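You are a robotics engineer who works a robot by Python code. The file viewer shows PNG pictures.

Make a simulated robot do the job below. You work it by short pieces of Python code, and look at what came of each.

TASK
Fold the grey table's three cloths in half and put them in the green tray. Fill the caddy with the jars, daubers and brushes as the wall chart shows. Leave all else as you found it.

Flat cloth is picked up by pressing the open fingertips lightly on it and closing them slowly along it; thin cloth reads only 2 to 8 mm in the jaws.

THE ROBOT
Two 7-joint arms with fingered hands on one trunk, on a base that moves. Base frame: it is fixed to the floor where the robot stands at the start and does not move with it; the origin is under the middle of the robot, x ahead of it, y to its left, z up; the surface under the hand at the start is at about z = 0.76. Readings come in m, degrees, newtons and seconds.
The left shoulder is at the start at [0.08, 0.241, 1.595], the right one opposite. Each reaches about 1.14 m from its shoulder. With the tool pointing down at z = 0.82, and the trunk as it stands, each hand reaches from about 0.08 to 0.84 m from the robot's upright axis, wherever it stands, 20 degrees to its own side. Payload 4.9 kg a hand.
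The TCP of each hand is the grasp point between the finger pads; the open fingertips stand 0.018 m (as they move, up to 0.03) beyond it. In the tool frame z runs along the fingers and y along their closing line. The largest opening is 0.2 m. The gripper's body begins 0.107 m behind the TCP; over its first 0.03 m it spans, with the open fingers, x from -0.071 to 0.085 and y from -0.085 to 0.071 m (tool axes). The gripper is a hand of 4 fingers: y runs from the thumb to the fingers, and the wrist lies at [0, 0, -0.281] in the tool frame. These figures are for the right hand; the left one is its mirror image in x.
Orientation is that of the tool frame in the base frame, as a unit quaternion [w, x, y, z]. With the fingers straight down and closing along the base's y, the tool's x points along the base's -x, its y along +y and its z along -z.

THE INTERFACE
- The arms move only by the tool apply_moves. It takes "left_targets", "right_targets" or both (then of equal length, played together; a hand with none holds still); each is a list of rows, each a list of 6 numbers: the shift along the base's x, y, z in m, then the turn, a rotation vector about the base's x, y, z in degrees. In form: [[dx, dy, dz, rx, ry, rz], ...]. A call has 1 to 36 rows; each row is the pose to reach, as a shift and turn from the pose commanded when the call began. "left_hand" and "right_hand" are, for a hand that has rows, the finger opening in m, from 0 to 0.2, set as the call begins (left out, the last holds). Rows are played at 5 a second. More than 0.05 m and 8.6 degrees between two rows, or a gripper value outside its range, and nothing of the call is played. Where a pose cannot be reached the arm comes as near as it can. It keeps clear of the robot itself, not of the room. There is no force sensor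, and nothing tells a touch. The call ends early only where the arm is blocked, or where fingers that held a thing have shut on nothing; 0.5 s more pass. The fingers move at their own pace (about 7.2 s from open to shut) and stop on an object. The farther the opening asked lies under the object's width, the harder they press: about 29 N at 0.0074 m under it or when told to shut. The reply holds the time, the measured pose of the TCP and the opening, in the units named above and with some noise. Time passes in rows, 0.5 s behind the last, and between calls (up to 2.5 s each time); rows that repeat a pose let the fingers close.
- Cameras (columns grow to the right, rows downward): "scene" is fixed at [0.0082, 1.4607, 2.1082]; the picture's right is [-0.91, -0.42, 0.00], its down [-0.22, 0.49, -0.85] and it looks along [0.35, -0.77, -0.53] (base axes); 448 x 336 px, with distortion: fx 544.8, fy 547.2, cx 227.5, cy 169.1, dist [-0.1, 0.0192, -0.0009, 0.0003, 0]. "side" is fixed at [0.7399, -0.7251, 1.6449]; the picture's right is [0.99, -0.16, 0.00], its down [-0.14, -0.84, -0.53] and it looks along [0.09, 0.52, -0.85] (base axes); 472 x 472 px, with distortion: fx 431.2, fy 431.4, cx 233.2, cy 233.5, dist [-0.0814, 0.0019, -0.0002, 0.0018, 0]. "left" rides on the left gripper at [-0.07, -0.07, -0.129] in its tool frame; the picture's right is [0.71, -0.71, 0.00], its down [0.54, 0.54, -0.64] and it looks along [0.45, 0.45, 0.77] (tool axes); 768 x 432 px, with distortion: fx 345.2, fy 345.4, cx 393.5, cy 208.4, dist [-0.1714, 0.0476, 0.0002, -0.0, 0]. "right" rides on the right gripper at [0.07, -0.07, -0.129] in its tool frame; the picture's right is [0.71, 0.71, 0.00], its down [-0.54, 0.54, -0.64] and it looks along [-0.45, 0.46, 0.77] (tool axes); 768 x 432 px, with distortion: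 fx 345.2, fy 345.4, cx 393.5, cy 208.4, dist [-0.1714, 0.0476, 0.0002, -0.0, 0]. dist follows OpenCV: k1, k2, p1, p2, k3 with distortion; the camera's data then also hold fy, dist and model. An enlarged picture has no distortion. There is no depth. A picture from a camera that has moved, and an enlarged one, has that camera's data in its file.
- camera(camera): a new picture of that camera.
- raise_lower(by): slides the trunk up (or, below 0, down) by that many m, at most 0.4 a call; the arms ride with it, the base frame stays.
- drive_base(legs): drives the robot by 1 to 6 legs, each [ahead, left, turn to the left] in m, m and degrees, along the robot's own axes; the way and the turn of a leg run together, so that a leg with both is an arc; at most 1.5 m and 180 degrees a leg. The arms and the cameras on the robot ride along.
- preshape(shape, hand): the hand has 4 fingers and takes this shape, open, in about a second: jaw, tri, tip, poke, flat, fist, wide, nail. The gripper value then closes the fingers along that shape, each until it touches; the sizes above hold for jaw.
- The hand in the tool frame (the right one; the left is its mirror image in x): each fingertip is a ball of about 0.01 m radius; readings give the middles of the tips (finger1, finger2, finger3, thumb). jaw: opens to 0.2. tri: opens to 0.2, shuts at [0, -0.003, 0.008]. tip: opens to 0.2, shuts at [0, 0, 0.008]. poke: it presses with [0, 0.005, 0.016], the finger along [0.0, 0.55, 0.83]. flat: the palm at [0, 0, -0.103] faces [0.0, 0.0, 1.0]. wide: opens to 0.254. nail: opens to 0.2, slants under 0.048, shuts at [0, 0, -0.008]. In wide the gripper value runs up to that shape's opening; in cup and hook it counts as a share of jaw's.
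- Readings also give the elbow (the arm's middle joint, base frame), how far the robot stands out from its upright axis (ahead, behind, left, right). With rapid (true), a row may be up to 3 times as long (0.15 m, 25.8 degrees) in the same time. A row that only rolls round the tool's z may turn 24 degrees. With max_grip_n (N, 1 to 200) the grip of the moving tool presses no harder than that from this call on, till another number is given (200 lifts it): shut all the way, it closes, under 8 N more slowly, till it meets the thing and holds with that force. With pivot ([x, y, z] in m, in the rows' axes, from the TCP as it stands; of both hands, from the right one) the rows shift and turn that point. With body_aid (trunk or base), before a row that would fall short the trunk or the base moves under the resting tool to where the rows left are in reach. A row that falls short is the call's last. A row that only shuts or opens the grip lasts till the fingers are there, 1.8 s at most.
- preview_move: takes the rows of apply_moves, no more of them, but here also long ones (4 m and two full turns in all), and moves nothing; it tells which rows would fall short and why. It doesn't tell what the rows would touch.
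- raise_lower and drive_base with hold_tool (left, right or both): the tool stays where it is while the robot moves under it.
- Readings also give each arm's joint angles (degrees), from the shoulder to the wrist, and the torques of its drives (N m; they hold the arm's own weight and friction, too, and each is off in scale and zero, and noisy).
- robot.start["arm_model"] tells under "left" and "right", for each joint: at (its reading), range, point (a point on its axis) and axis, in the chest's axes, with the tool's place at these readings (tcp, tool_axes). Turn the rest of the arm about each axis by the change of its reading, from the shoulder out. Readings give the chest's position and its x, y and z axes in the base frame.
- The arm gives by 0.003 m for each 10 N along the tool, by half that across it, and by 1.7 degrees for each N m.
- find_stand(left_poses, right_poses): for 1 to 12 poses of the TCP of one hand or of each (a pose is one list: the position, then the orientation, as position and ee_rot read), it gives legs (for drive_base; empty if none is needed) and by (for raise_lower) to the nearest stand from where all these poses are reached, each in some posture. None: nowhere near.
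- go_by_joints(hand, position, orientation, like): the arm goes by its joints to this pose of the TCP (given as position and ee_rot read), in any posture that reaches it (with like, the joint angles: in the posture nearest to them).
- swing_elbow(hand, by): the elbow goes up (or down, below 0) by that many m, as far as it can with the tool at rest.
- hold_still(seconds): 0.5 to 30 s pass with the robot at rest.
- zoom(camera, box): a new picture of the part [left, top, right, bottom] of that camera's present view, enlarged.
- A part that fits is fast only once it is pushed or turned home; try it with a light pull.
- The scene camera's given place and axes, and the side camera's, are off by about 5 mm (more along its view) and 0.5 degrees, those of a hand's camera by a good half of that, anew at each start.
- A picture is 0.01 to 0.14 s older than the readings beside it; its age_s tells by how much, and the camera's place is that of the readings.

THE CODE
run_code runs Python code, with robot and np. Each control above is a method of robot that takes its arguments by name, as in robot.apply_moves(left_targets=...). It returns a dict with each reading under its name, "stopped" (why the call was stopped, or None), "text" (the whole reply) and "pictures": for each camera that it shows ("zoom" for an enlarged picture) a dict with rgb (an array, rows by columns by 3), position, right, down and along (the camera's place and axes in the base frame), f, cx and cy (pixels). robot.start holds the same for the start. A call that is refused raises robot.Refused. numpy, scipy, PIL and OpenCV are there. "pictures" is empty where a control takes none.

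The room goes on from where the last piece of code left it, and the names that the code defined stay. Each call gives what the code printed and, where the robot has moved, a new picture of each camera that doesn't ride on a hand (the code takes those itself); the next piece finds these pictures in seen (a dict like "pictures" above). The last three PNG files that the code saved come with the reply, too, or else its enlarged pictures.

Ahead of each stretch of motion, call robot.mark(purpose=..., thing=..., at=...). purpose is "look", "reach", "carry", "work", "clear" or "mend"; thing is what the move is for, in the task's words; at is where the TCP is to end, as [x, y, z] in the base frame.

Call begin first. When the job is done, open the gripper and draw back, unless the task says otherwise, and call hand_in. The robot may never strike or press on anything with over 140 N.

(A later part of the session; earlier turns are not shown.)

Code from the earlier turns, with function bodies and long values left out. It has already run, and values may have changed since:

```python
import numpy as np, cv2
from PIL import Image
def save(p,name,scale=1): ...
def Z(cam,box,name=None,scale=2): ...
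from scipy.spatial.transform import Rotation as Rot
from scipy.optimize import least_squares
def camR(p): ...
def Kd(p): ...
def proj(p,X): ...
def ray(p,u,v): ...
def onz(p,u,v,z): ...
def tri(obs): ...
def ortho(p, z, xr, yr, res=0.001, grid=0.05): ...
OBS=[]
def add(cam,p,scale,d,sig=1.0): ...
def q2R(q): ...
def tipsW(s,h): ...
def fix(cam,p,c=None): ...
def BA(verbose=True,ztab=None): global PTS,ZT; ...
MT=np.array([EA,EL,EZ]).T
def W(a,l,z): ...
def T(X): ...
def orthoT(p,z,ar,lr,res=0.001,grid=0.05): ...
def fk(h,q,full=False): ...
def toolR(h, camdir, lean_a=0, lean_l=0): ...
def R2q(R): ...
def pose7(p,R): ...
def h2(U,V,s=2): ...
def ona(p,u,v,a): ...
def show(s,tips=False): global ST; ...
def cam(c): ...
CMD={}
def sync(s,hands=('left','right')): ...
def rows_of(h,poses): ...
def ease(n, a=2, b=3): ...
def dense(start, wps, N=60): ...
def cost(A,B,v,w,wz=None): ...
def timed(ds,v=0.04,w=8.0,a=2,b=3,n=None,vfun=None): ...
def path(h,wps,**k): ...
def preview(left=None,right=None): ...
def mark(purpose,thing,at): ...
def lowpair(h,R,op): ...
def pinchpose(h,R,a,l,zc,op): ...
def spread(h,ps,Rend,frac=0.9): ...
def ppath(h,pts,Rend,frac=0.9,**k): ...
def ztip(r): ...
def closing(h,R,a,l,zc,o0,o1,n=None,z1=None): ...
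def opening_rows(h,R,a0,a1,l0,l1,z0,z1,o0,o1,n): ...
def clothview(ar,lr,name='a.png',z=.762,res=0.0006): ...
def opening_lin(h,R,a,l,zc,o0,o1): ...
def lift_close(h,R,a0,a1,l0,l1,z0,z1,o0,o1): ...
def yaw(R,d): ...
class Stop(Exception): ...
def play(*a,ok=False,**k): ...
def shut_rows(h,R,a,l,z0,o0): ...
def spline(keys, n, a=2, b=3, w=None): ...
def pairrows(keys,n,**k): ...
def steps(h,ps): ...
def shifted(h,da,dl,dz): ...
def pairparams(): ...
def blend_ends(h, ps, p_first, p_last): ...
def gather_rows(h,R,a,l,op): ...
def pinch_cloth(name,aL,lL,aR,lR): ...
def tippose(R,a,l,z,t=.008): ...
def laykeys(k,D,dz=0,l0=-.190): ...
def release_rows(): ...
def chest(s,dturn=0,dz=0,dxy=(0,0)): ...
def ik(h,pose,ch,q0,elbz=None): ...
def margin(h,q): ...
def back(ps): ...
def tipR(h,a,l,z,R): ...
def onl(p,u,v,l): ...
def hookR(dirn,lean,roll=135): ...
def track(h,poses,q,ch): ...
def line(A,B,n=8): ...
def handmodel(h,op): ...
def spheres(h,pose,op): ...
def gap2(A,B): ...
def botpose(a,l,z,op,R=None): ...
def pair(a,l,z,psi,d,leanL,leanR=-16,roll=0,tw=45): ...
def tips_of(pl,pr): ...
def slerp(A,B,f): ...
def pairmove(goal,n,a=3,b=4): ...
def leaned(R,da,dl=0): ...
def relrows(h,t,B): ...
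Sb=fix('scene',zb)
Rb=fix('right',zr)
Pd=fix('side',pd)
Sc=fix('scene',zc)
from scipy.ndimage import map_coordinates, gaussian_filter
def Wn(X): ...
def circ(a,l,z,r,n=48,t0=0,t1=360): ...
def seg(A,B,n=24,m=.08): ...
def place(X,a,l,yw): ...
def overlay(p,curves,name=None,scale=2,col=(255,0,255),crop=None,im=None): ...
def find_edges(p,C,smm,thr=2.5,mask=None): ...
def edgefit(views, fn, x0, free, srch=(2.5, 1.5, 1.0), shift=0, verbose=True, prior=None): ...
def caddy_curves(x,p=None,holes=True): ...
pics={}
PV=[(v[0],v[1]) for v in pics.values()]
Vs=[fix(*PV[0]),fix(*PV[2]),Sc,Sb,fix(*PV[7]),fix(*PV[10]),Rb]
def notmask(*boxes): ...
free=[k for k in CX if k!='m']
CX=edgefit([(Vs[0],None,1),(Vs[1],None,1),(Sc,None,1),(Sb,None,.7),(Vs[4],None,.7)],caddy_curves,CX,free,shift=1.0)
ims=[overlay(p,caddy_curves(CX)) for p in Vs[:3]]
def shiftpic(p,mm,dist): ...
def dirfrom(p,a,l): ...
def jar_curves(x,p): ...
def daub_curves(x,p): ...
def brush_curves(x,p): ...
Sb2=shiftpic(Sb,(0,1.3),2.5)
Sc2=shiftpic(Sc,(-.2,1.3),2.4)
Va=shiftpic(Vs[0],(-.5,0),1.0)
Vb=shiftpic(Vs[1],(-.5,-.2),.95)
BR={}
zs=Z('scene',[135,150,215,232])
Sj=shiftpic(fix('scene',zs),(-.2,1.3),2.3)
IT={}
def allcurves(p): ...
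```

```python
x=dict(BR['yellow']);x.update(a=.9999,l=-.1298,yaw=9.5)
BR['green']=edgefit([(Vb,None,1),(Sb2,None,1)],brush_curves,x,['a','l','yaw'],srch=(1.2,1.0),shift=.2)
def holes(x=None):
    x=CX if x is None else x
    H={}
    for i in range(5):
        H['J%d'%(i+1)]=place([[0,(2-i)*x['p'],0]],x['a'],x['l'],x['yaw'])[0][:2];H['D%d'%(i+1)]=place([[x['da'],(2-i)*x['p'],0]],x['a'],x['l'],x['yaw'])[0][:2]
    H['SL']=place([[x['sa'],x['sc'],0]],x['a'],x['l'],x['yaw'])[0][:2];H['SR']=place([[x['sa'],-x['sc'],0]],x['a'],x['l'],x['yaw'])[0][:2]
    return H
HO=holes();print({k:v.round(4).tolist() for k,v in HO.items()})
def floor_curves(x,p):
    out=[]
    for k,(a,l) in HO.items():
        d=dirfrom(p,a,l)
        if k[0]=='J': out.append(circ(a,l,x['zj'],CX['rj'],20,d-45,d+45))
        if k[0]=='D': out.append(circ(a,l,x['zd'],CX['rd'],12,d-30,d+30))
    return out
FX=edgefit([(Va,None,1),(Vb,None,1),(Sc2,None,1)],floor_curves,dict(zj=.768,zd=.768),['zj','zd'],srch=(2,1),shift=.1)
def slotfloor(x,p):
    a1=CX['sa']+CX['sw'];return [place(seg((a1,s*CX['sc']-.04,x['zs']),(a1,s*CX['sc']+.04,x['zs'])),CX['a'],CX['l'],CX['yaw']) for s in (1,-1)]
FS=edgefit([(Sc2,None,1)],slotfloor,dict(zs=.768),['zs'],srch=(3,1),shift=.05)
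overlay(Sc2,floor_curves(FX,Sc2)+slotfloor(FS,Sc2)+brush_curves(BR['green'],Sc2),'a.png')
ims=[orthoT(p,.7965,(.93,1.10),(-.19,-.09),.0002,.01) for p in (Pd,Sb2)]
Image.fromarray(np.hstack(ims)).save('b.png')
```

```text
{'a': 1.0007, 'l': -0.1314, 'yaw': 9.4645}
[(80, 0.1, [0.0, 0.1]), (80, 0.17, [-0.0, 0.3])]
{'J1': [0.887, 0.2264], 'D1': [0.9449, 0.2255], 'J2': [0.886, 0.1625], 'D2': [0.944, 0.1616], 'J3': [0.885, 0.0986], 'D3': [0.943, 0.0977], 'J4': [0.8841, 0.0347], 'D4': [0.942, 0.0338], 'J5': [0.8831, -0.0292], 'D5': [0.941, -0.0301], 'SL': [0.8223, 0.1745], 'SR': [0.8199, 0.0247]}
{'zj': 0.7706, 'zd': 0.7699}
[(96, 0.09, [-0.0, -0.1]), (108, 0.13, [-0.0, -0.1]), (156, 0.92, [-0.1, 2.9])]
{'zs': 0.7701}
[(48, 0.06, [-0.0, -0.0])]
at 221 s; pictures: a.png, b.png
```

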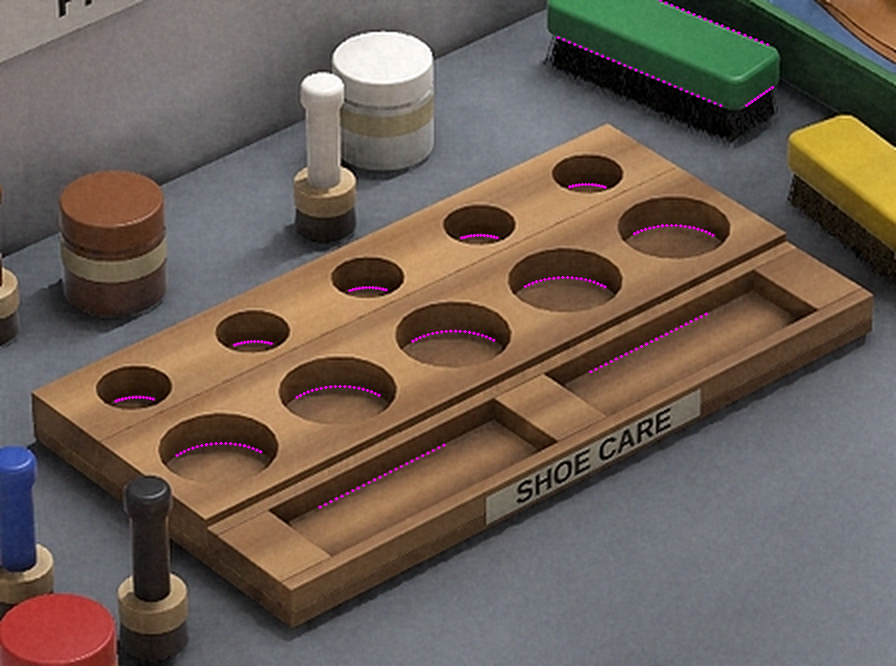

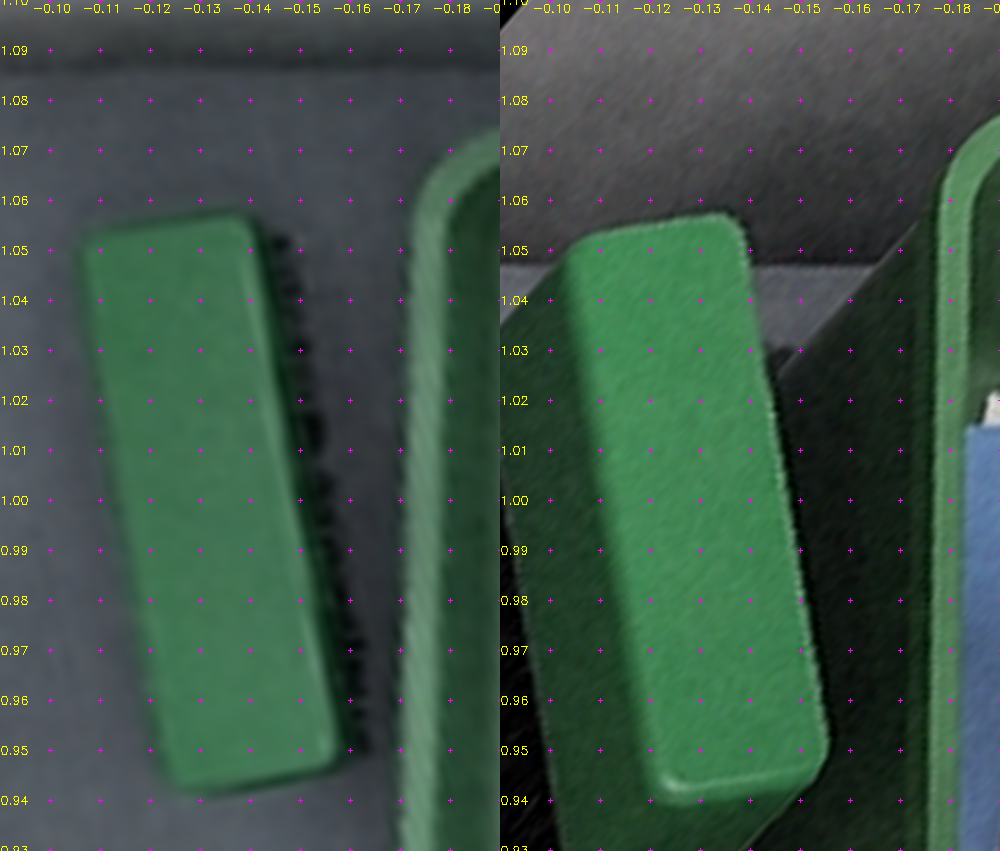

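```python
Lf=fix('left',cam('left'));Rt=q2R(ST['left_ee_rot']);pt_=np.array(ST['left_position'])
Rt=Rt if isinstance(Rt,Rot) else Rot.from_matrix(Rt)
o=Rt.inv().apply(np.array(Lf['position'])-pt_);print(o)
def hit(uv,ax,val):
    r=Rt.inv().apply(ray(Lf,*h2(*uv,1.5)));t=(val-o[ax])/r[ax];return o+t*r
for op,p1,p2,d1,d2 in ((.085,(309,173),(908,167),(419,132),(757,162)),(.0715,(331,181),(884,177),(440,146),(738,178)),(.034,(396,217),(815,212),(498,190),(685,215)),(0,(480,280),(738,264),(557,240),(635,250))):
    print(op,'PIP',hit(p1,1,-.0125).round(4),hit(p2,0,-.0125).round(4),'DIP',hit(d1,1,-.0115).round(4),hit(d2,0,-.0115).round(4))
print('disc edge',hit((362,190),1,-.0125).round(4),hit((283,131),1,-.0125).round(4),hit((309,173),1,-.0125).round(4))
print('DIP disc edge',hit((450,160),1,-.0115).round(4),hit((392,108),1,-.0115).round(4))
save(Lf,'a.png',1.5)
```

```text
[-0.07160734 -0.06889666 -0.12918081]
0.085 PIP [-0.0805 -0.0125 -0.0542] [-0.0125 -0.0828 -0.054 ] DIP [-0.0702 -0.0115 -0.0159] [-0.0115 -0.062  -0.0194]
0.0715 PIP [-0.0771 -0.0125 -0.0524] [-0.0125 -0.0789 -0.0525] DIP [-0.0645 -0.0115 -0.0147] [-0.0115 -0.0565 -0.0199]
0.034 PIP [-0.0647 -0.0125 -0.0497] [-0.0125 -0.0663 -0.0492] DIP [-0.047  -0.0115 -0.0135] [-0.0115 -0.0409 -0.0181]
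0 PIP [-0.0454 -0.0125 -0.0502] [-0.0125 -0.0493 -0.0485] DIP [-0.0271 -0.0115 -0.0143] [-0.0115 -0.0246 -0.0162]
disc edge [-0.0722 -0.0125 -0.0491] [-0.0883 -0.0125 -0.0489] [-0.0805 -0.0125 -0.0542]
DIP disc edge [-0.0609 -0.0115 -0.0171] [-0.0781 -0.0115 -0.015 ]
at 221 s; pictures: a.png
```

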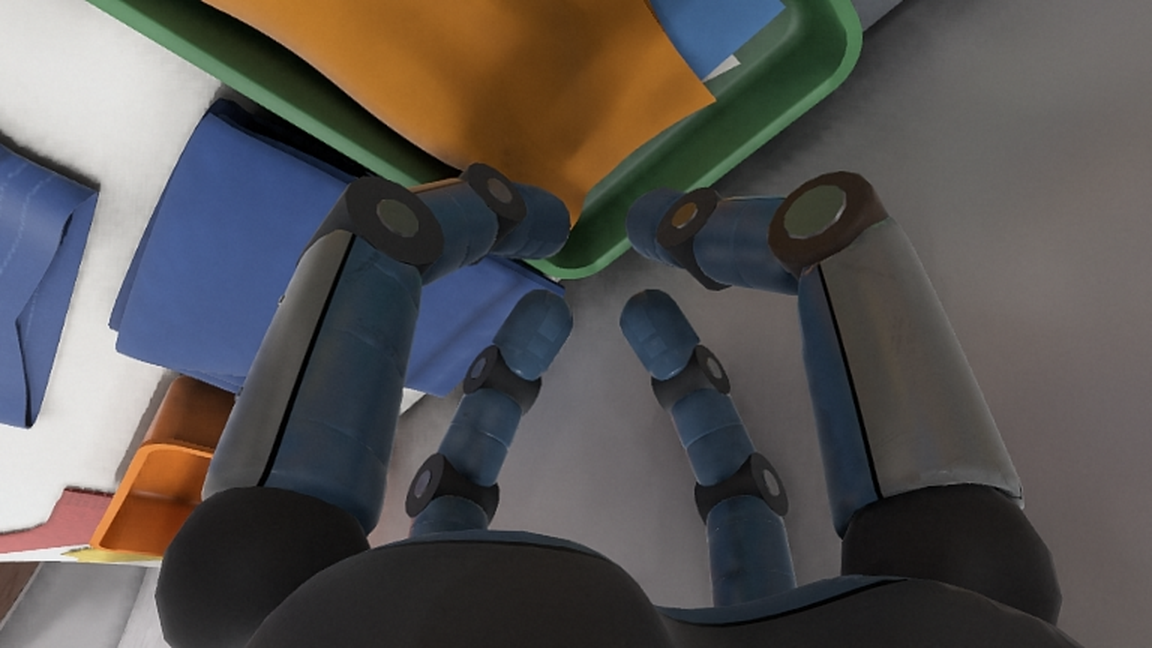

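```python
def handmodel(h,op):
    O=[0,.034,.0715,.085,.11,.2];r=op/2+.01;S_=[];sx=1 if h=='right' else -1
    for u,th in (((1,0),0),((0,1),0),((-1,0),0),((0,-1),1)):
        u=np.array([*u,0.])
        Rp=np.interp(op,O,[.0493,.0663,.0789,.0828,.089,.105] if th else [.0465,.0647,.0771,.0805,.087,.103]);Rd=np.interp(op,O,[.0246,.0409,.0565,.062,.073,.11] if th else [.0275,.047,.0645,.0702,.080,.115])
        tip=u*r+[0,0,.008];dip=u*Rd+[0,0,-.019 if th else -.015];pip=u*Rp+[0,0,np.interp(op,O,[-.049,-.0495,-.0525,-.054,-.056,-.06])];bs=u*.058+[0,0,-.112]
        for f in np.linspace(0,.8,5): S_.append((*(tip+(dip-tip)*f),.010))
        S_.append((*dip,.0135))
        for f in np.linspace(.25,.75,3): S_.append((*(dip+(pip-dip)*f),.011))
        S_.append((*pip,.0155))
        for f in np.linspace(.2,1,5): S_.append((*(pip+(bs-pip)*f),.0135))
        S_.append((*(u*.047+[0,0,-.132]),.025))
    S_+=[(0,0,-.145,.045),(0,0,-.19,.032),(0,0,-.23,.032),(0,0,-.281,.047),(.07*sx,-.07,-.134,.018),(.05*sx,-.05,-.16,.012)]
    return np.array(S_)
def spheres(h,pose,op):
    M=handmodel(h,op);X=pose[0]+pose[1].apply(M[:,:3]);return X@MT,M[:,3]
def sd_cyl(X,a,l,r,z0,z1):
    d=np.stack([np.hypot(X[:,0]-a,X[:,1]-l)-r,np.maximum(z0-X[:,2],X[:,2]-z1)],1);return np.linalg.norm(np.maximum(d,0),axis=1)+np.minimum(d.max(1),0)
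def sd_box(X,a,l,yw,ha,hl,z0,z1,rr=0):
    Y=place(X-[a,l,0],0,0,-yw);d=np.stack([abs(Y[:,0])-ha+rr,abs(Y[:,1])-hl+rr,np.maximum(z0-Y[:,2],Y[:,2]-z1)+rr],1);return np.linalg.norm(np.maximum(d,0),axis=1)+np.minimum(d.max(1),0)-rr
WORLD={k:[v['a'],v['l'],.760] for k,v in IT.items()}
WORLD.update(bgreen=[1.0003,-.1308,.76,9.5],byellow=[.8348,-.1173,.76,-8.4])
def sd_item(X,k,v):
    if k[0]=='j': return sd_cyl(X,v[0],v[1],.023,v[2],v[2]+.0495)
    if k[0]=='d': return np.minimum(sd_cyl(X,v[0],v[1],.009,v[2],v[2]+.078),sd_cyl(X,v[0],v[1],.0136,v[2],v[2]+.026))
    return sd_box(X,v[0],v[1],v[3],.057,.018,v[2],v[2]+.037,.003)
def sdfs(X,world=None,skip=(),caddy=True):
    world=WORLD if world is None else world
    D_={k:sd_item(X,k,v) for k,v in world.items() if k not in skip}
    D_['wall']=np.minimum(1.096-X[:,0],np.minimum(sd_box(X,1.1,.108,0,.008,.21,.858,1.16),sd_box(X,1.1,.105,0,.026,.05,1.18,1.29)));D_['table']=X[:,2]-.76
    if caddy:
        c=place([[.0235,0,0],[-.0644,0,0]],CX['a'],CX['l'],CX['yaw']);D_['caddy']=np.minimum(sd_box(X,*c[0][:2],CX['yaw'],.0605,.1626,.7,.786),sd_box(X,*c[1][:2],CX['yaw'],.0275,.1626,.7,.7816))
    D_['tray']=sd_box(X,.936,-.2605,-1.0,.139,.0885,.7,.800,.002)
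    return D_
def clear(h,pose,op,world=None,skip=(),top=4):
    X,r=spheres(h,pose,op);d={k:float((v-r).min()) for k,v in sdfs(X,world,skip).items()}
    return dict([(k,round(v,4)) for k,v in sorted(d.items(),key=lambda kv:kv[1])[:top]])
def tipsT(pose,op):
    r=op/2+.01;return (pose[0]+pose[1].apply([[r,0,.008],[0,r,.008],[-r,0,.008],[0,-r,.008]]))@MT
def brushpose(h,b,shift,off,z,camrel,leanacross,leanalong=0):
    c=place([[shift,off,0]],b[0],b[1],b[3])[0];lv=place([[leanalong,leanacross,0]],0,0,b[3])[0]
    return tippose(toolR(h,b[3]+camrel,lv[0],lv[1]),c[0],c[1],z)
for sh,off,z,cr,la,ll,op in ((.011,.002,.793,87.5,10,-2,.068),(.011,.005,.789,87.5,10,-2,.060),(.014,.002,.793,88,12,-2,.068),(.014,.006,.788,88,12,-2,.058)):
    p=brushpose('left',WORLD['bgreen'],sh,off,z,cr,la,ll);print(clear('left',p,op),tipsT(p,op).round(3).tolist())
for sh,off,z,cr,la,op in ((-.005,.001,.788,180,5,.072),(-.005,.001,.788,180,8,.072),(-.005,.001,.788,270,5,.072)):
    p=brushpose('right',WORLD['byellow'],sh,off,z,cr,la);print(clear('right',p,op),tipsT(p,op).round(3).tolist())
```

```text
{'bgreen': -0.0003, 'tray': -0.0001, 'wall': 0.014, 'caddy': 0.0149} [[1.045, -0.154, 0.8], [0.984, -0.161, 0.797], [0.976, -0.1, 0.786], [1.038, -0.093, 0.789]]
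{'bgreen': -0.0063, 'tray': 0.0037, 'caddy': 0.0121, 'table': 0.0129} [[1.042, -0.148, 0.795], [0.986, -0.155, 0.793], [0.979, -0.1, 0.783], [1.035, -0.093, 0.785]]
{'bgreen': 0.0001, 'tray': 0.0009, 'wall': 0.0111, 'caddy': 0.0134} [[1.048, -0.153, 0.801], [0.987, -0.161, 0.798], [0.979, -0.101, 0.785], [1.041, -0.092, 0.788]]
{'bgreen': -0.0079, 'tray': 0.0061, 'caddy': 0.0097, 'table': 0.0111} [[1.044, -0.146, 0.795], [0.989, -0.153, 0.793], [0.982, -0.1, 0.781], [1.037, -0.092, 0.783]]
{'tray': 0.0025, 'byellow': 0.0034, 'caddy': 0.005, 'table': 0.0152} [[0.803, -0.079, 0.785], [0.867, -0.088, 0.785], [0.857, -0.152, 0.791], [0.793, -0.143, 0.791]]
{'byellow': 0.0032, 'caddy': 0.0037, 'tray': 0.0044, 'table': 0.0135} [[0.803, -0.079, 0.783], [0.867, -0.088, 0.783], [0.857, -0.152, 0.793], [0.793, -0.143, 0.793]]
{'byellow': 0.0034, 'caddy': 0.005, 'tray': 0.0062, 'table': 0.0152} [[0.793, -0.143, 0.791], [0.803, -0.079, 0.785], [0.867, -0.088, 0.785], [0.857, -0.152, 0.791]]
at 221 s; pictures: none, as the robot has not moved
```

```python
def up(p,dz): return (p[0]+[0,0,dz],p[1])
def check(h,rows,op0,op1,skip=(),world=None):
    best={}
    for i,p in enumerate(rows):
        op=op0+np.clip(op1-op0,-.0058*(i+1),.0058*(i+1))
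        for k,v in clear(h,p,op,world,skip,top=20).items():
            if v<best.get(k,(9,))[0]: best[k]=(v,i)
    return dict(sorted(best.items(),key=lambda kv:kv[1])[:4])
G1=brushpose('left',WORLD['bgreen'],.013,.002,.7935,87.5,10,-1.5)
Y1=brushpose('right',WORLD['byellow'],-.005,.001,.788,180,6)
n=11
Lr=ppath('left',[(W(.998,-.20,.884),.05),(G1[0]+W(0,0,.062),.03),(G1[0]+[0,0,.028],0)],G1[1],frac=.85,n=n,a=2,b=4)
Rr=ppath('right',[(W(.817,-.20,.884),.05),(Y1[0]+W(0,0,.066),.03),(Y1[0]+[0,0,.034],0)],Y1[1],frac=.85,n=n,a=2,b=4)
print(steps('left',Lr),steps('right',Rr),check('left',Lr,.034,.068),check('right',Rr,.033,.072),min(gap2(spheres('left',a_,.068),spheres('right',b_,.072)) for a_,b_ in zip(Lr,Rr)))
r=robot.preview_move(left_targets=rows_of('left',Lr),right_targets=rows_of('right',Rr));print(r['text'][:200])
```

```text
(np.float64(0.025), np.float64(6.1)) (np.float64(0.028), np.float64(3.4)) {'wall': (0.0114, 9), 'bgreen': (0.0153, 10), 'tray': (0.0191, 10), 'caddy': (0.0367, 10)} {'byellow': (0.0177, 10), 'tray': (0.0221, 10), 'caddy': (0.0303, 10), 'table': (0.0486, 10)} 0.025329598628345648
every row is in reach
left fingertips at the last pose, as now bent (base frame): [[0.871, -0.489, 0.817], [0.86, -0.525, 0.824], [0.895, -0.535, 0.825], [0.905, -0.5, 0.819]]
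right fingertips at the
at 221 s; pictures: scene, side
```

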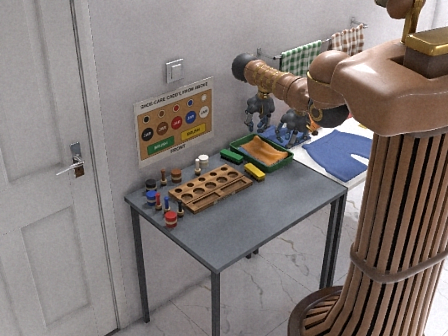

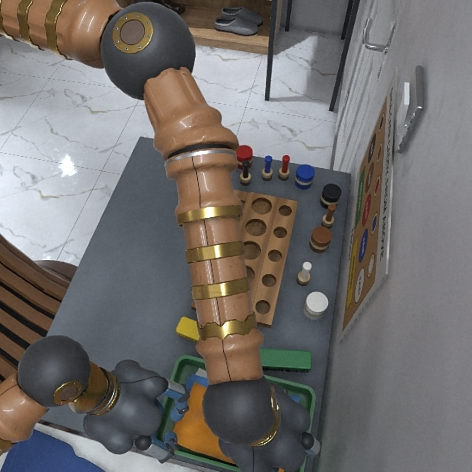

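```python
mark('reach','green and yellow brushes',G1[0])
s=play(Lr,Rr,lh=.068,rh=.072)
Lh=fix('left',cam('left'));Rh=fix('right',cam('right'))
rimline=[seg((.83,-.1702,.7985),(1.05,-.174,.7985),60)]
overlay(Lh,brush_curves(BR['green'],Lh)+rimline+caddy_curves(CX),'a.png',1.5)
overlay(Rh,brush_curves(BR['yellow'],Rh)+rimline+caddy_curves(CX),'b.png',1.5)
zt=Z('side',[150,340,330,471],'c.png',2)
```

```text
t 224.0 stopped None
left T [ 1.0125 -0.1254  0.8293] open 0.0695 q [30.1, 84.6, -117.9, 72.0, 97.1, -52.0, -74.6] elb [0.75 0.2  1.3 ]
right T [ 0.8296 -0.1147  0.8305] open 0.072 q [1.6, 58.2, -81.1, 76.6, 54.8, -95.8, 22.9] elb [ 0.59 -0.42  1.13]
  err left [ 0.1 -0.  -0.1] [-0.16  0.15  0.18]
  err right [-0.6  0.1  0.5] [-0.05  0.27 -0.11]
at 224 s; pictures: scene, side, a.png, b.png, c.png
```

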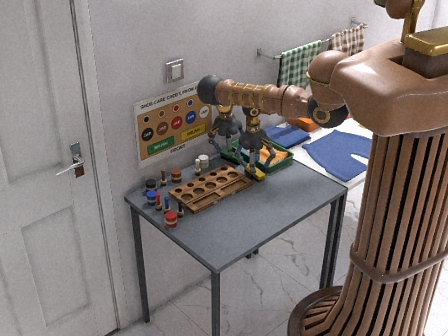

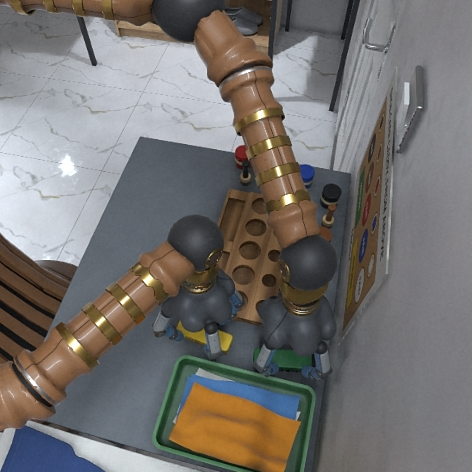

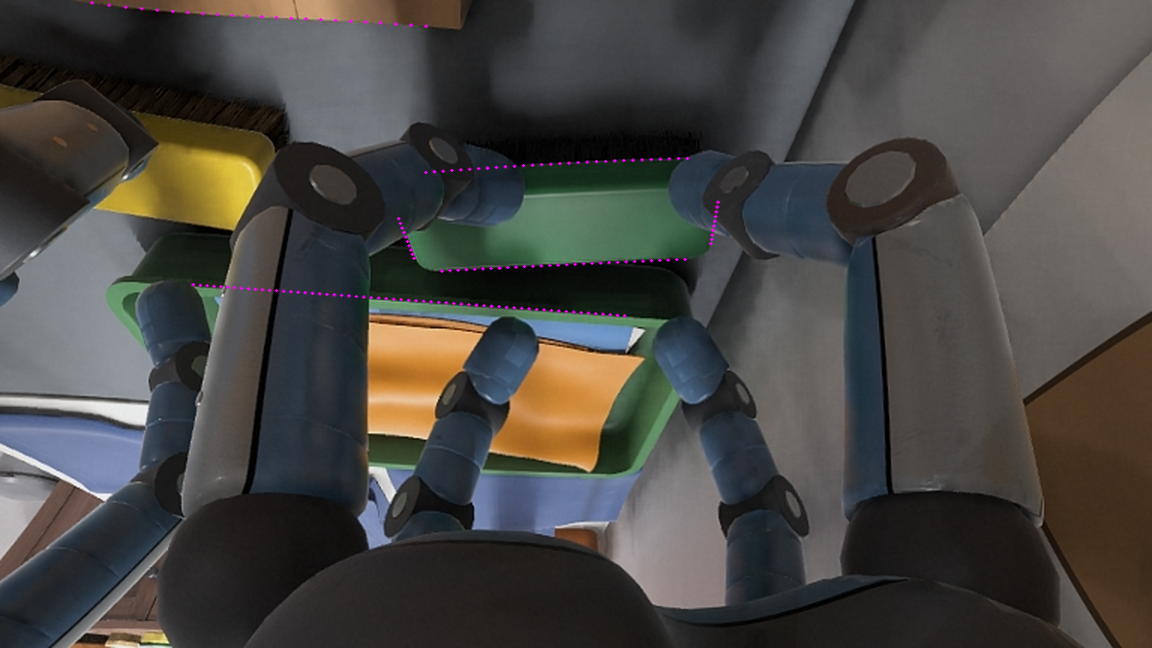

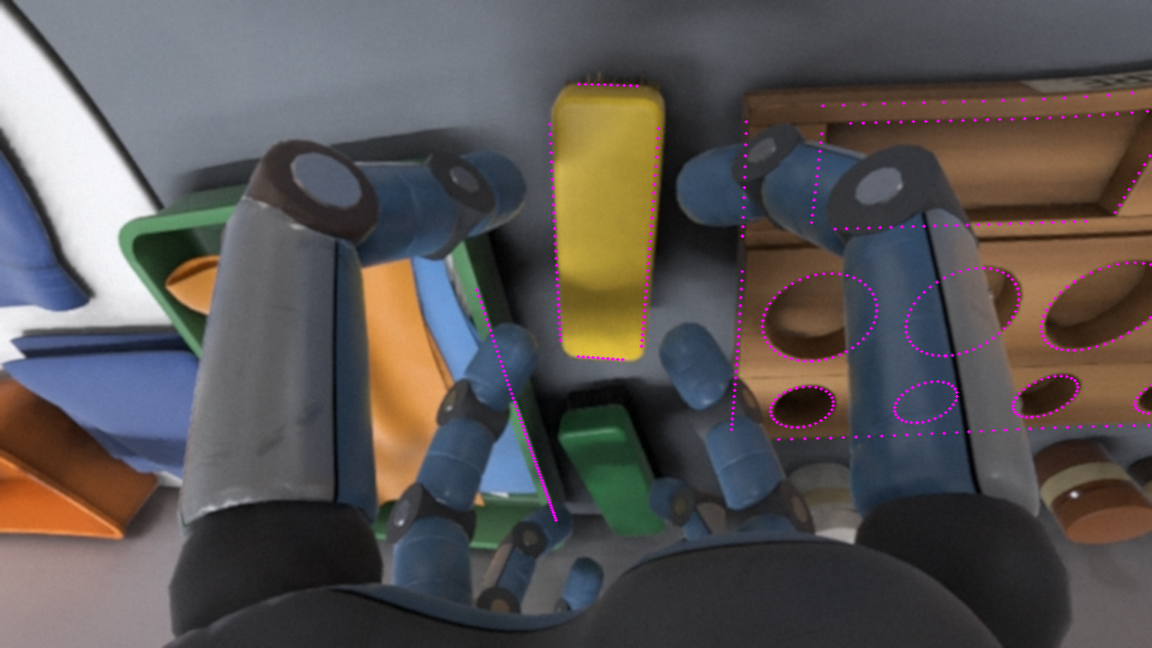

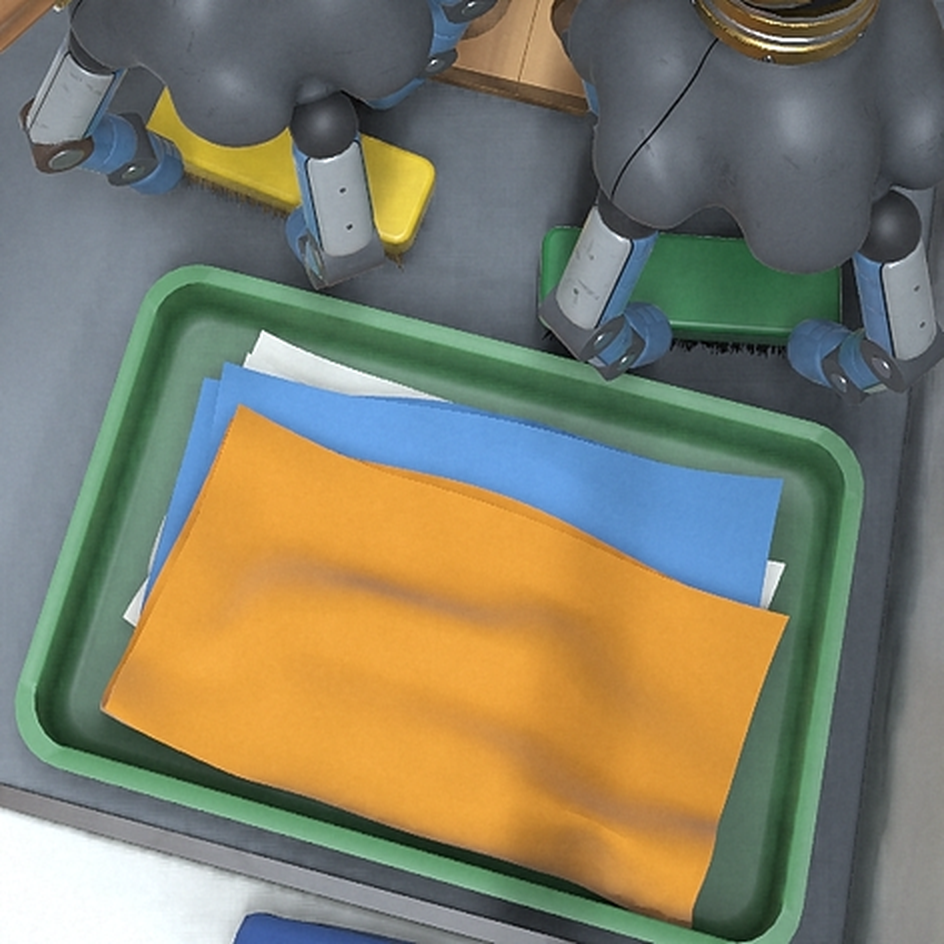

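```python
G1=brushpose('left',WORLD['bgreen'],.013,.002,.794,87.5,10,-1.5)
G2=brushpose('left',WORLD['bgreen'],.013,.0075,.788,87.5,10,-1.5)
Y1=brushpose('right',WORLD['byellow'],-.005,.002,.788,180,6)
Lr=path('left',[(*G1,.002),G2],n=7,a=2,b=5);Rr=path('right',[Y1],n=7,a=2,b=4)
print([T(p[0]).round(4).tolist() for p in Lr])
s=play(Lr,Rr)
s=play([G2]*2,[Y1]*2,lh=0,rh=0,max_grip_n=12,tips=True)
Lh=fix('left',cam('left'));Rh=fix('right',cam('right'))
overlay(Lh,brush_curves(BR['green'],Lh)+rimline,'a.png',1.5)
overlay(Rh,brush_curves(BR['yellow'],Rh),'b.png',1.5)
zt=Z('scene',[210,135,280,190],'c.png',2)
```

```text
[[1.0124, -0.1253, 0.8268], [1.0124, -0.1253, 0.8192], [1.0124, -0.1253, 0.8101], [1.0123, -0.1253, 0.803], [1.0119, -0.1226, 0.7989], [1.0116, -0.1206, 0.7966], [1.0114, -0.1199, 0.7959]]
t 225.7 stopped None
left T [ 1.011  -0.1204  0.7953] open 0.0697 q [29.5, 82.0, -119.2, 69.4, 96.7, -50.1, -76.0] elb [0.75 0.19 1.28]
right T [ 0.8299 -0.1135  0.7964] open 0.072 q [0.6, 56.4, -81.7, 73.2, 53.2, -92.9, 21.6] elb [ 0.58 -0.42  1.12]
  err left [-0.4 -0.5 -0.6] [-0.14  0.26  0.17]
  err right [-0.4  0.3  0.4] [-0.05  0.27 -0.11]
t 227.6 stopped None
left T [ 1.0112 -0.1203  0.7952] open 0.0556 q [29.5, 82.0, -119.2, 69.4, 96.6, -50.1, -76.0] elb [0.75 0.19 1.28]
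   tips [[-0.0334, -0.0043, 0.006], [0.0038, 0.0322, 0.0058], [0.0335, 0.0034, 0.0063], [0.0003, -0.0347, 0.0068]] 
   tq [-0.26, 35.6, 12.18, -1.25, 0.08, 0.53, -0.12] tipz [0.784  0.7933 0.7942 0.785 ]
right T [ 0.83   -0.1133  0.7965] open 0.0526 q [0.6, 56.4, -81.7, 73.3, 53.2, -92.9, 21.6] elb [ 0.58 -0.42  1.12]
   tips [[0.0354, 0.005, 0.0077], [0.0041, 0.033, 0.0062], [-0.0327, -0.0045, 0.0065], [-0.0007, -0.0321, 0.0065]] 
   tq [0.29, 47.55, 11.25, 8.91, 0.08, -0.36, 0.21] tipz [0.7859 0.7875 0.7927 0.7926]
  err left [-0.3 -0.3 -0.7] [-0.16  0.15  0.18]
  err right [-0.2  0.5  0.5] [-0.05  0.26 -0.2 ]
at 228 s; pictures: scene, side, a.png, b.png, c.png
```

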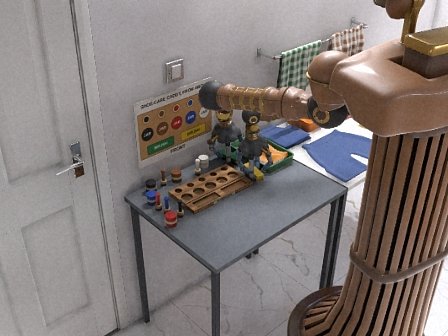

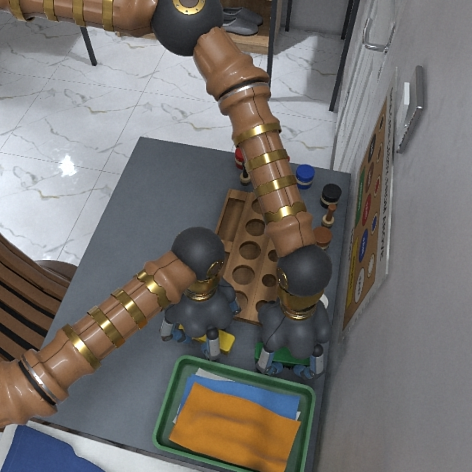

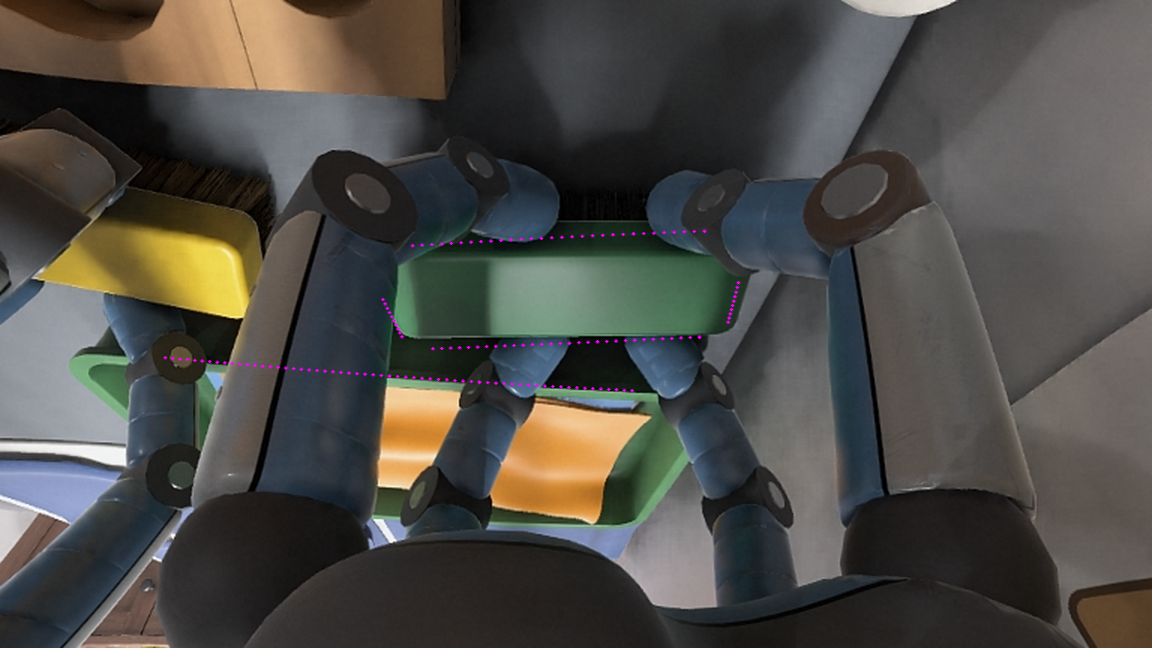

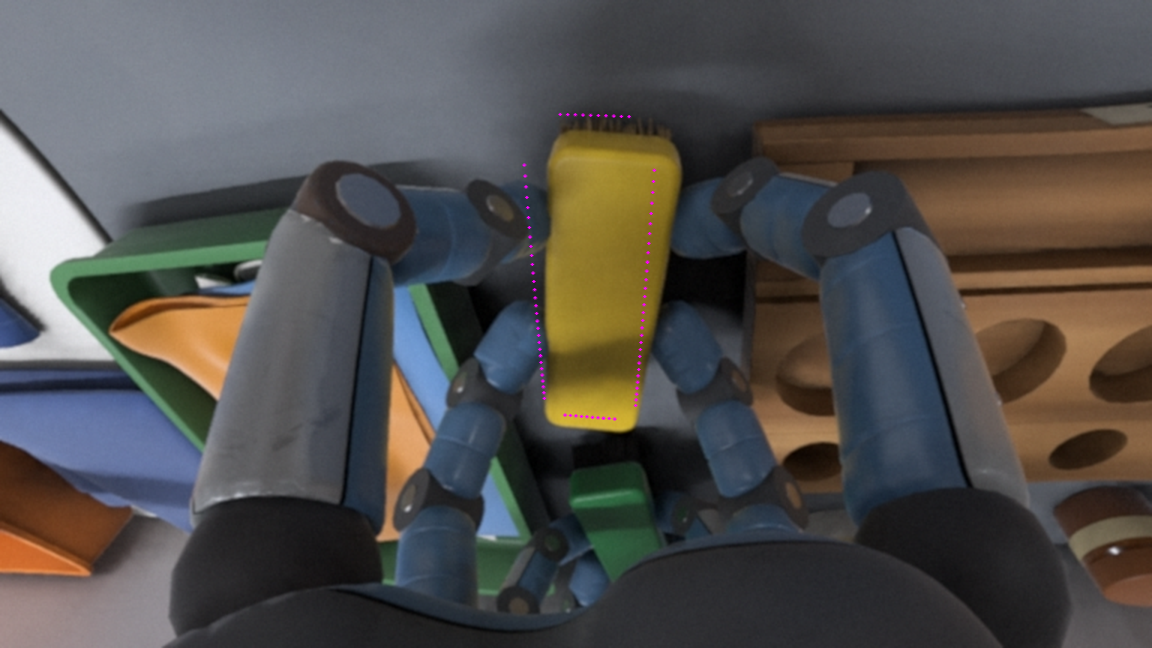

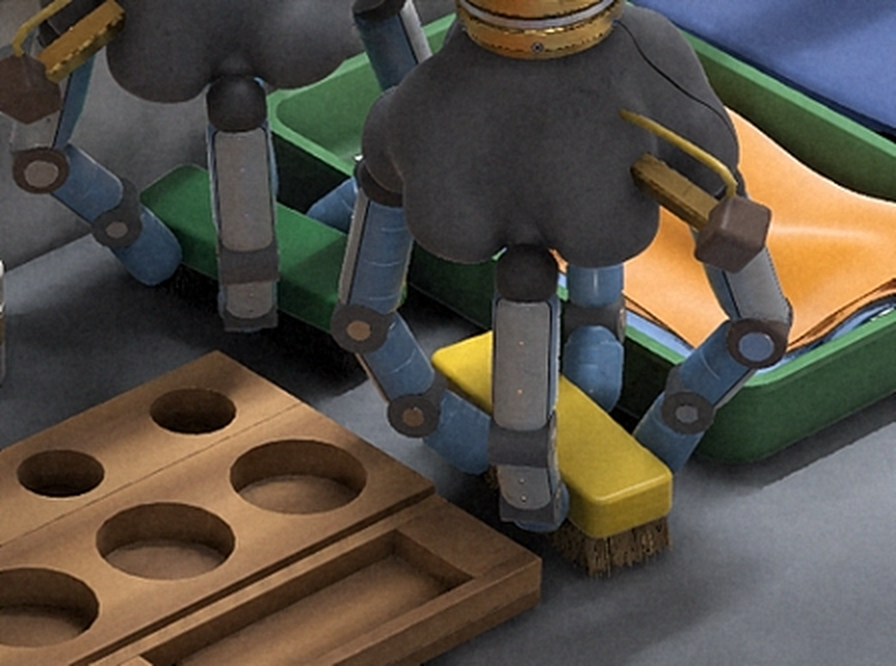

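```python
def meas(h):
    R=q2R(ST[h+'_ee_rot']);R=R if isinstance(R,Rot) else Rot.from_matrix(R)
    return (np.array(ST[h+'_position']),R)
def occl(p,hands=('left','right'),m=.003,ops=None):
    o=T(p['position']);Cs=[];rs=[]
    for h in hands:
        C,r=spheres(h,meas(h),ST[h+'_opening'] if ops is None else ops);k=np.linalg.norm(C-o,axis=1)>r+.012;Cs.append(C[k]);rs.append(r[k])
    C=np.vstack(Cs)-o;r=np.concatenate(rs)+m
    def mask(uv,X):
        V=X@MT-o;d=np.linalg.norm(V,axis=1);U=V/d[:,None];t=U@C.T
        dist2=(C**2).sum(1)[None]-t**2
        return ~((dist2<r[None]**2)&(t>0)&(t<d[:,None]+.004)).any(1)
    return mask
def tilt(C,x):
    # lean of the thing's top toward +a (ta) and +l (tl), about its foot
    R=Rot.from_rotvec(np.radians([-x.get('tl',0),x.get('ta',0),0]));o=np.array([x['a'],x['l'],x['z']]);return R.apply(C-o)+o
def brush6(x,p): return [tilt(C,x) for C in brush_curves(x,p)]
BG=dict(BR['green']);BG.update(l=BG['l']+.004,yaw=7.5,ta=0,tl=0);BY=dict(BR['yellow']);BY.update(a=BY['a']+.003,l=BY['l']+.004,yaw=-10,ta=0,tl=0)
St=shiftpic(fix('scene',zt),(0,1.3),2.5)
BG=edgefit([(Lh,occl(Lh),1),(St,occl(St),1)],brush6,BG,['a','l','yaw'],srch=(3.5,2,1),shift=.3)
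BY=edgefit([(Rh,occl(Rh),1),(St,occl(St),1)],brush6,BY,['a','l','yaw'],srch=(3.5,2,1),shift=.5)
i1=overlay(Lh,brush6(BG,Lh),None,1.5)[100:450,300:850];i2=overlay(Rh,brush6(BY,Rh),None,1.5)[100:450,330:880]
Image.fromarray(np.hstack([i1,i2])).save('a.png');overlay(St,brush6(BG,St)+brush6(BY,St),'b.png')
```

```text
{'a': 1.0027, 'l': -0.1243, 'yaw': 6.4843}
[(39, 0.25, [-0.1, 1.6]), (15, 0.22, [-0.5, -0.0])]
{'a': 0.8385, 'l': -0.1138, 'yaw': -12.5189}
[(67, 0.19, [-0.1, 2.3]), (36, 0.12, [-0.2, -2.3])]
at 228 s; pictures: a.png, b.png
```

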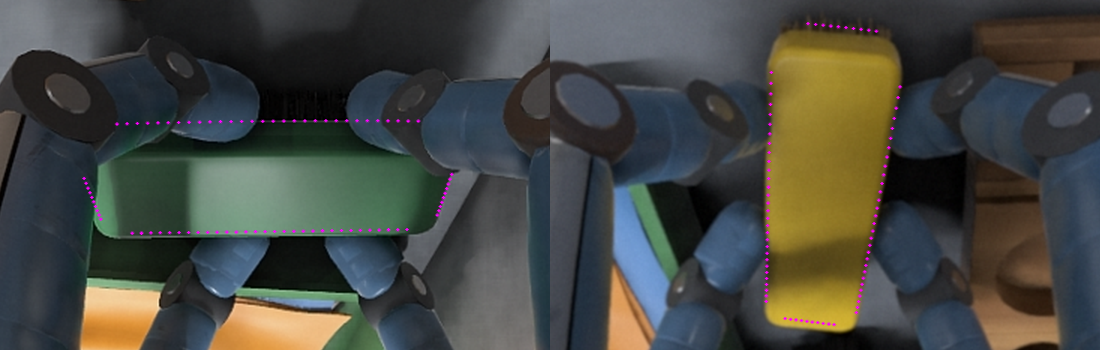

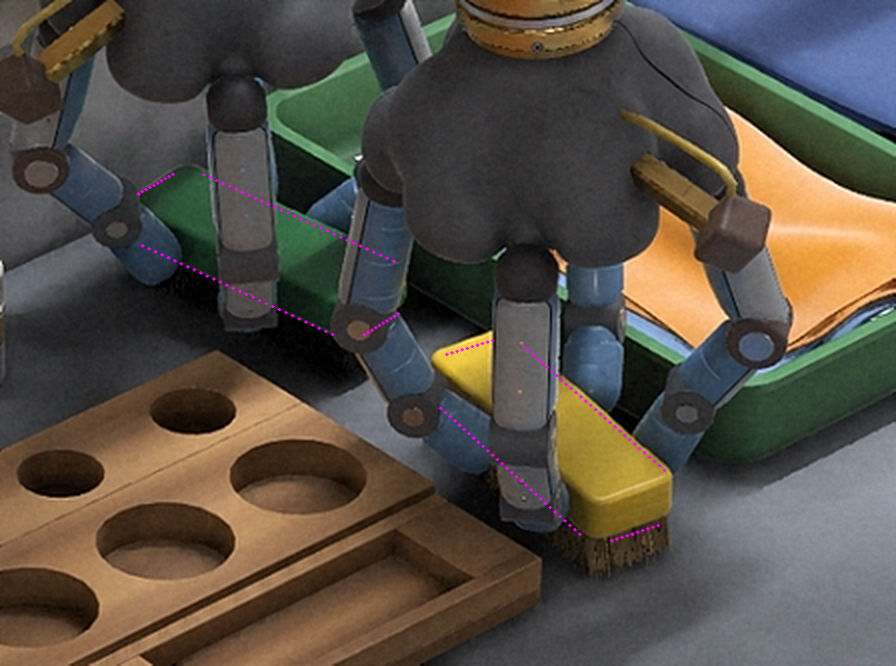

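```python
pri=dict(ta=(0,4),tl=(0,4))
BG['z']=.762;BY['z']=.763
BG=edgefit([(Lh,occl(Lh),1),(St,occl(St),1)],brush6,BG,['a','l','z','yaw','ta','tl'],srch=(2.5,1.5,1),shift=.3,prior=pri)
BY=edgefit([(Rh,occl(Rh),1),(St,occl(St),1)],brush6,BY,['a','l','z','yaw','ta','tl'],srch=(2.5,1.5,1),shift=.3,prior=pri)
RT_=Rot.from_matrix(MT)
def objpose(x):
    R=Rot.from_rotvec(np.radians([-x.get('tl',0),x.get('ta',0),0]))*Rot.from_rotvec([0,0,np.radians(x.get('yaw',0))]);return (W(x['a'],x['l'],x['z']),RT_*R)
def inhand(hp,op_): return (hp[1].inv().apply(op_[0]-hp[0]),hp[1].inv()*op_[1])
def handfor(g,x):
    o=objpose(x);R=o[1]*g[1].inv();return (o[0]-R.apply(g[0]),R)
def objfrom(hp,g,x0):
    p=T(hp[0]+hp[1].apply(g[0]));R=RT_.inv()*hp[1]*g[1];zz=R.apply([0,0,1]);xx=R.apply([1,0,0]);x=dict(x0)
    x.update(a=p[0],l=p[1],z=p[2],ta=np.degrees(np.arctan2(zz[0],zz[2])),tl=np.degrees(np.arctan2(zz[1],zz[2])),yaw=np.degrees(np.arctan2(xx[1],xx[0])));return x
gG=inhand(meas('left'),objpose(BG));gY=inhand(meas('right'),objpose(BY))
yw=90+CX['yaw']
HG=handfor(gG,dict(a=HO['SL'][0],l=HO['SL'][1],z=.792,yaw=yw));HY=handfor(gY,dict(a=HO['SR'][0],l=HO['SR'][1],z=.792,yaw=yw))
print(T(HG[0]),T(HY[0]))
def carryrows(h,pts,Rend,n,i0,i1,a=2,b=4):
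    ps=path(h,[(p,CMD[h][1],bl) for p,bl in pts],n=n,a=a,b=b);e=[0]*i0+list(ease(i1-i0,2,3))+[1]*(n-i1)
    return [(p,slerp(CMD[h][1],Rend,f)) for (p,_),f in zip(ps,e)]
n=20
Lr=carryrows('left',[(CMD['left'][0]+W(-.004,.002,.075),.03),(W(.965,.075,.880),.10),(HG[0]+[0,0,.045],.04),(HG[0],0)],HG[1],n,3,18)
Rr=carryrows('right',[(CMD['right'][0]+W(-.004,0,.06),.03),(W(.795,-.06,.862),.05),(HY[0]+[0,0,.035],.03),(HY[0],0)],HY[1],n,3,18)
def brushpts(hp,g):
    X=np.array([[u,v,w] for u in np.linspace(-.057,.057,9) for v in (-.018,.018) for w in (0,.037)]);return (hp[0]+hp[1].apply(g[0]+g[1].apply(X)))@MT
print(steps('left',Lr),steps('right',Rr),check('left',Lr,.056,.056,skip=('bgreen','byellow')),check('right',Rr,.053,.053,skip=('bgreen','byellow')))
print([round(float(gap2(spheres('left',a_,.056),spheres('right',b_,.053))),3) for a_,b_ in zip(Lr,Rr)])
for rows,g in ((Lr,gG),(Rr,gY)): print([min((round(float(v.min()),3),k) for k,v in sdfs(brushpts(p,g),skip=('bgreen','byellow')).items() if k!='table') for p in rows])
r=robot.preview_move(left_targets=rows_of('left',Lr),right_targets=rows_of('right',Rr));print(r['text'][:300])
```

```text
{'a': 1.0017, 'l': -0.1265, 'z': 0.7623, 'yaw': 4.9037, 'ta': 0.6438, 'tl': 7.4514}
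[(45, 0.07, [-0.0, -0.1]), (23, 0.09, [0.0, -0.1])]
{'a': 0.8398, 'l': -0.115, 'z': 0.7623, 'yaw': -12.3215, 'ta': -0.2049, 'tl': 1.8529}
[(70, 0.11, [-0.0, -0.0]), (36, 0.06, [-0.0, 0.0])]
[0.82131095 0.18374457 0.82552145] [0.82119349 0.01514721 0.82630154]
(np.float64(0.027), np.float64(6.8)) (np.float64(0.012), np.float64(8.1)) {'tray': (0.0102, 0), 'caddy': (0.0155, 0), 'wall': (0.0158, 0), 'table': (0.0193, 0)} {'tray': (0.0101, 0), 'caddy': (0.0119, 0), 'table': (0.0184, 0), 'dwhite': (0.1321, 19)}
[0.033, 0.033, 0.036, 0.036, 0.036, 0.038, 0.044, 0.051, 0.055, 0.055, 0.052, 0.047, 0.04, 0.031, 0.027, 0.028, 0.031, 0.032, 0.032, 0.032]
[(0.024, 'tray'), (0.024, 'tray'), (0.034, 'tray'), (0.04, 'wall'), (0.039, 'jwhite'), (0.028, 'jwhite'), (0.03, 'jwhite'), (0.011, 'dwhite'), (0.011, 'dwhite'), (0.009, 'dwhite'), (0.039, 'dwhite'), (0.055, 'caddy'), (0.055, 'caddy'), (0.054, 'caddy'), (0.053, 'caddy'), (0.05, 'caddy'), (0.036, 'caddy'), (0.021, 'caddy'), (0.013, 'caddy'), (0.01, 'caddy')]
[(0.024, 'caddy'), (0.024, 'caddy'), (0.024, 'caddy'), (0.029, 'tray'), (0.039, 'caddy'), (0.037, 'caddy'), (0.038, 'caddy'), (0.039, 'caddy'), (0.04, 'caddy'), (0.041, 'caddy'), (0.041, 'caddy'), (0.042, 'caddy'), (0.041, 'caddy'), (0.041, 'caddy'), (0.038, 'caddy'), (0.03, 'caddy'), (0.021, 'caddy'), (0.015, 'caddy'), (0.012, 'caddy'), (0.01, 'caddy')]
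every row is in reach
left fingertips at the last pose, as now bent (base frame): [[0.796, -0.161, 0.817], [0.844, -0.179, 0.819], [0.86, -0.142, 0.822], [0.814, -0.119, 0.818]]
right fingertips at the last pose, as now bent (base frame): [[0.728, -0.317, 0.818], [0.744, -0.278, 0.818], [0.793, -0.2
at 228 s; pictures: scene, side
```

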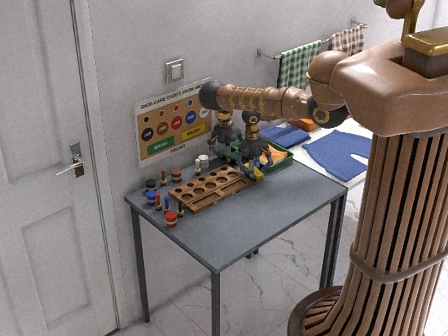

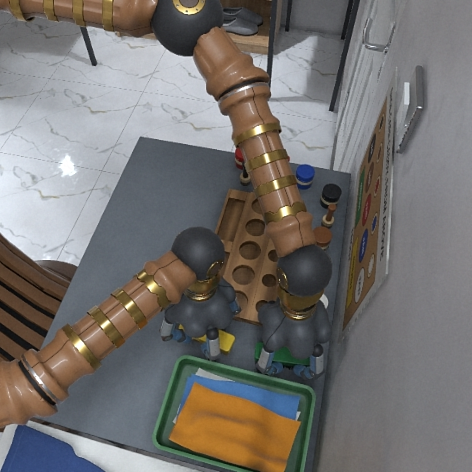

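```python
Lr=carryrows('left',[(CMD['left'][0]+W(-.005,.002,.092),.04),(W(.960,.072,.898),.10),(HG[0]+[0,0,.05],.04),(HG[0],0)],HG[1],n,3,18)
print(min(min(float(v.min()) for k,v in sdfs(brushpts(p,gG),skip=('bgreen','byellow')).items() if k not in('table','caddy')) for p in Lr),min(gap2(spheres('left',a_,.056),spheres('right',b_,.053)) for a_,b_ in zip(Lr,Rr)),steps('left',Lr))
mark('carry','green and yellow brushes',HG[0])
s=play(Lr,Rr)
Lh=fix('left',cam('left'));Rh=fix('right',cam('right'))
BG=objfrom(meas('left'),gG,BG);BY=objfrom(meas('right'),gY,BY)
overlay(Lh,brush6(BG,Lh)+caddy_curves(CX),'a.png',1.5)
overlay(Rh,brush6(BY,Rh)+caddy_curves(CX),'b.png',1.5)
St=shiftpic(fix('scene',Z('scene',[175,160,265,220])),(0,1.3),2.4);overlay(St,brush6(BG,St)+brush6(BY,St),'c.png')
```

```text
0.023087950177899393 0.02841203273383195 (np.float64(0.028), np.float64(6.8))
t 232.1 stopped None
left T [0.8209 0.1845 0.8257] open 0.0554 q [64.2, 93.7, -129.3, 111.0, 72.9, -54.2, 21.6] elb [0.62 0.43 1.37]
right T [0.8207 0.016  0.8262] open 0.0524 q [-9.3, 66.3, -91.4, 71.6, 63.1, -80.3, -67.0] elb [ 0.62 -0.35  1.19]
  err left [-0.4  0.8  0.2] [ 0.06  0.32 -0.16]
  err right [-0.5  0.9 -0.1] [ 0.02 -0.12 -0.03]
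at 232 s; pictures: scene, side, a.png, b.png, c.png
```

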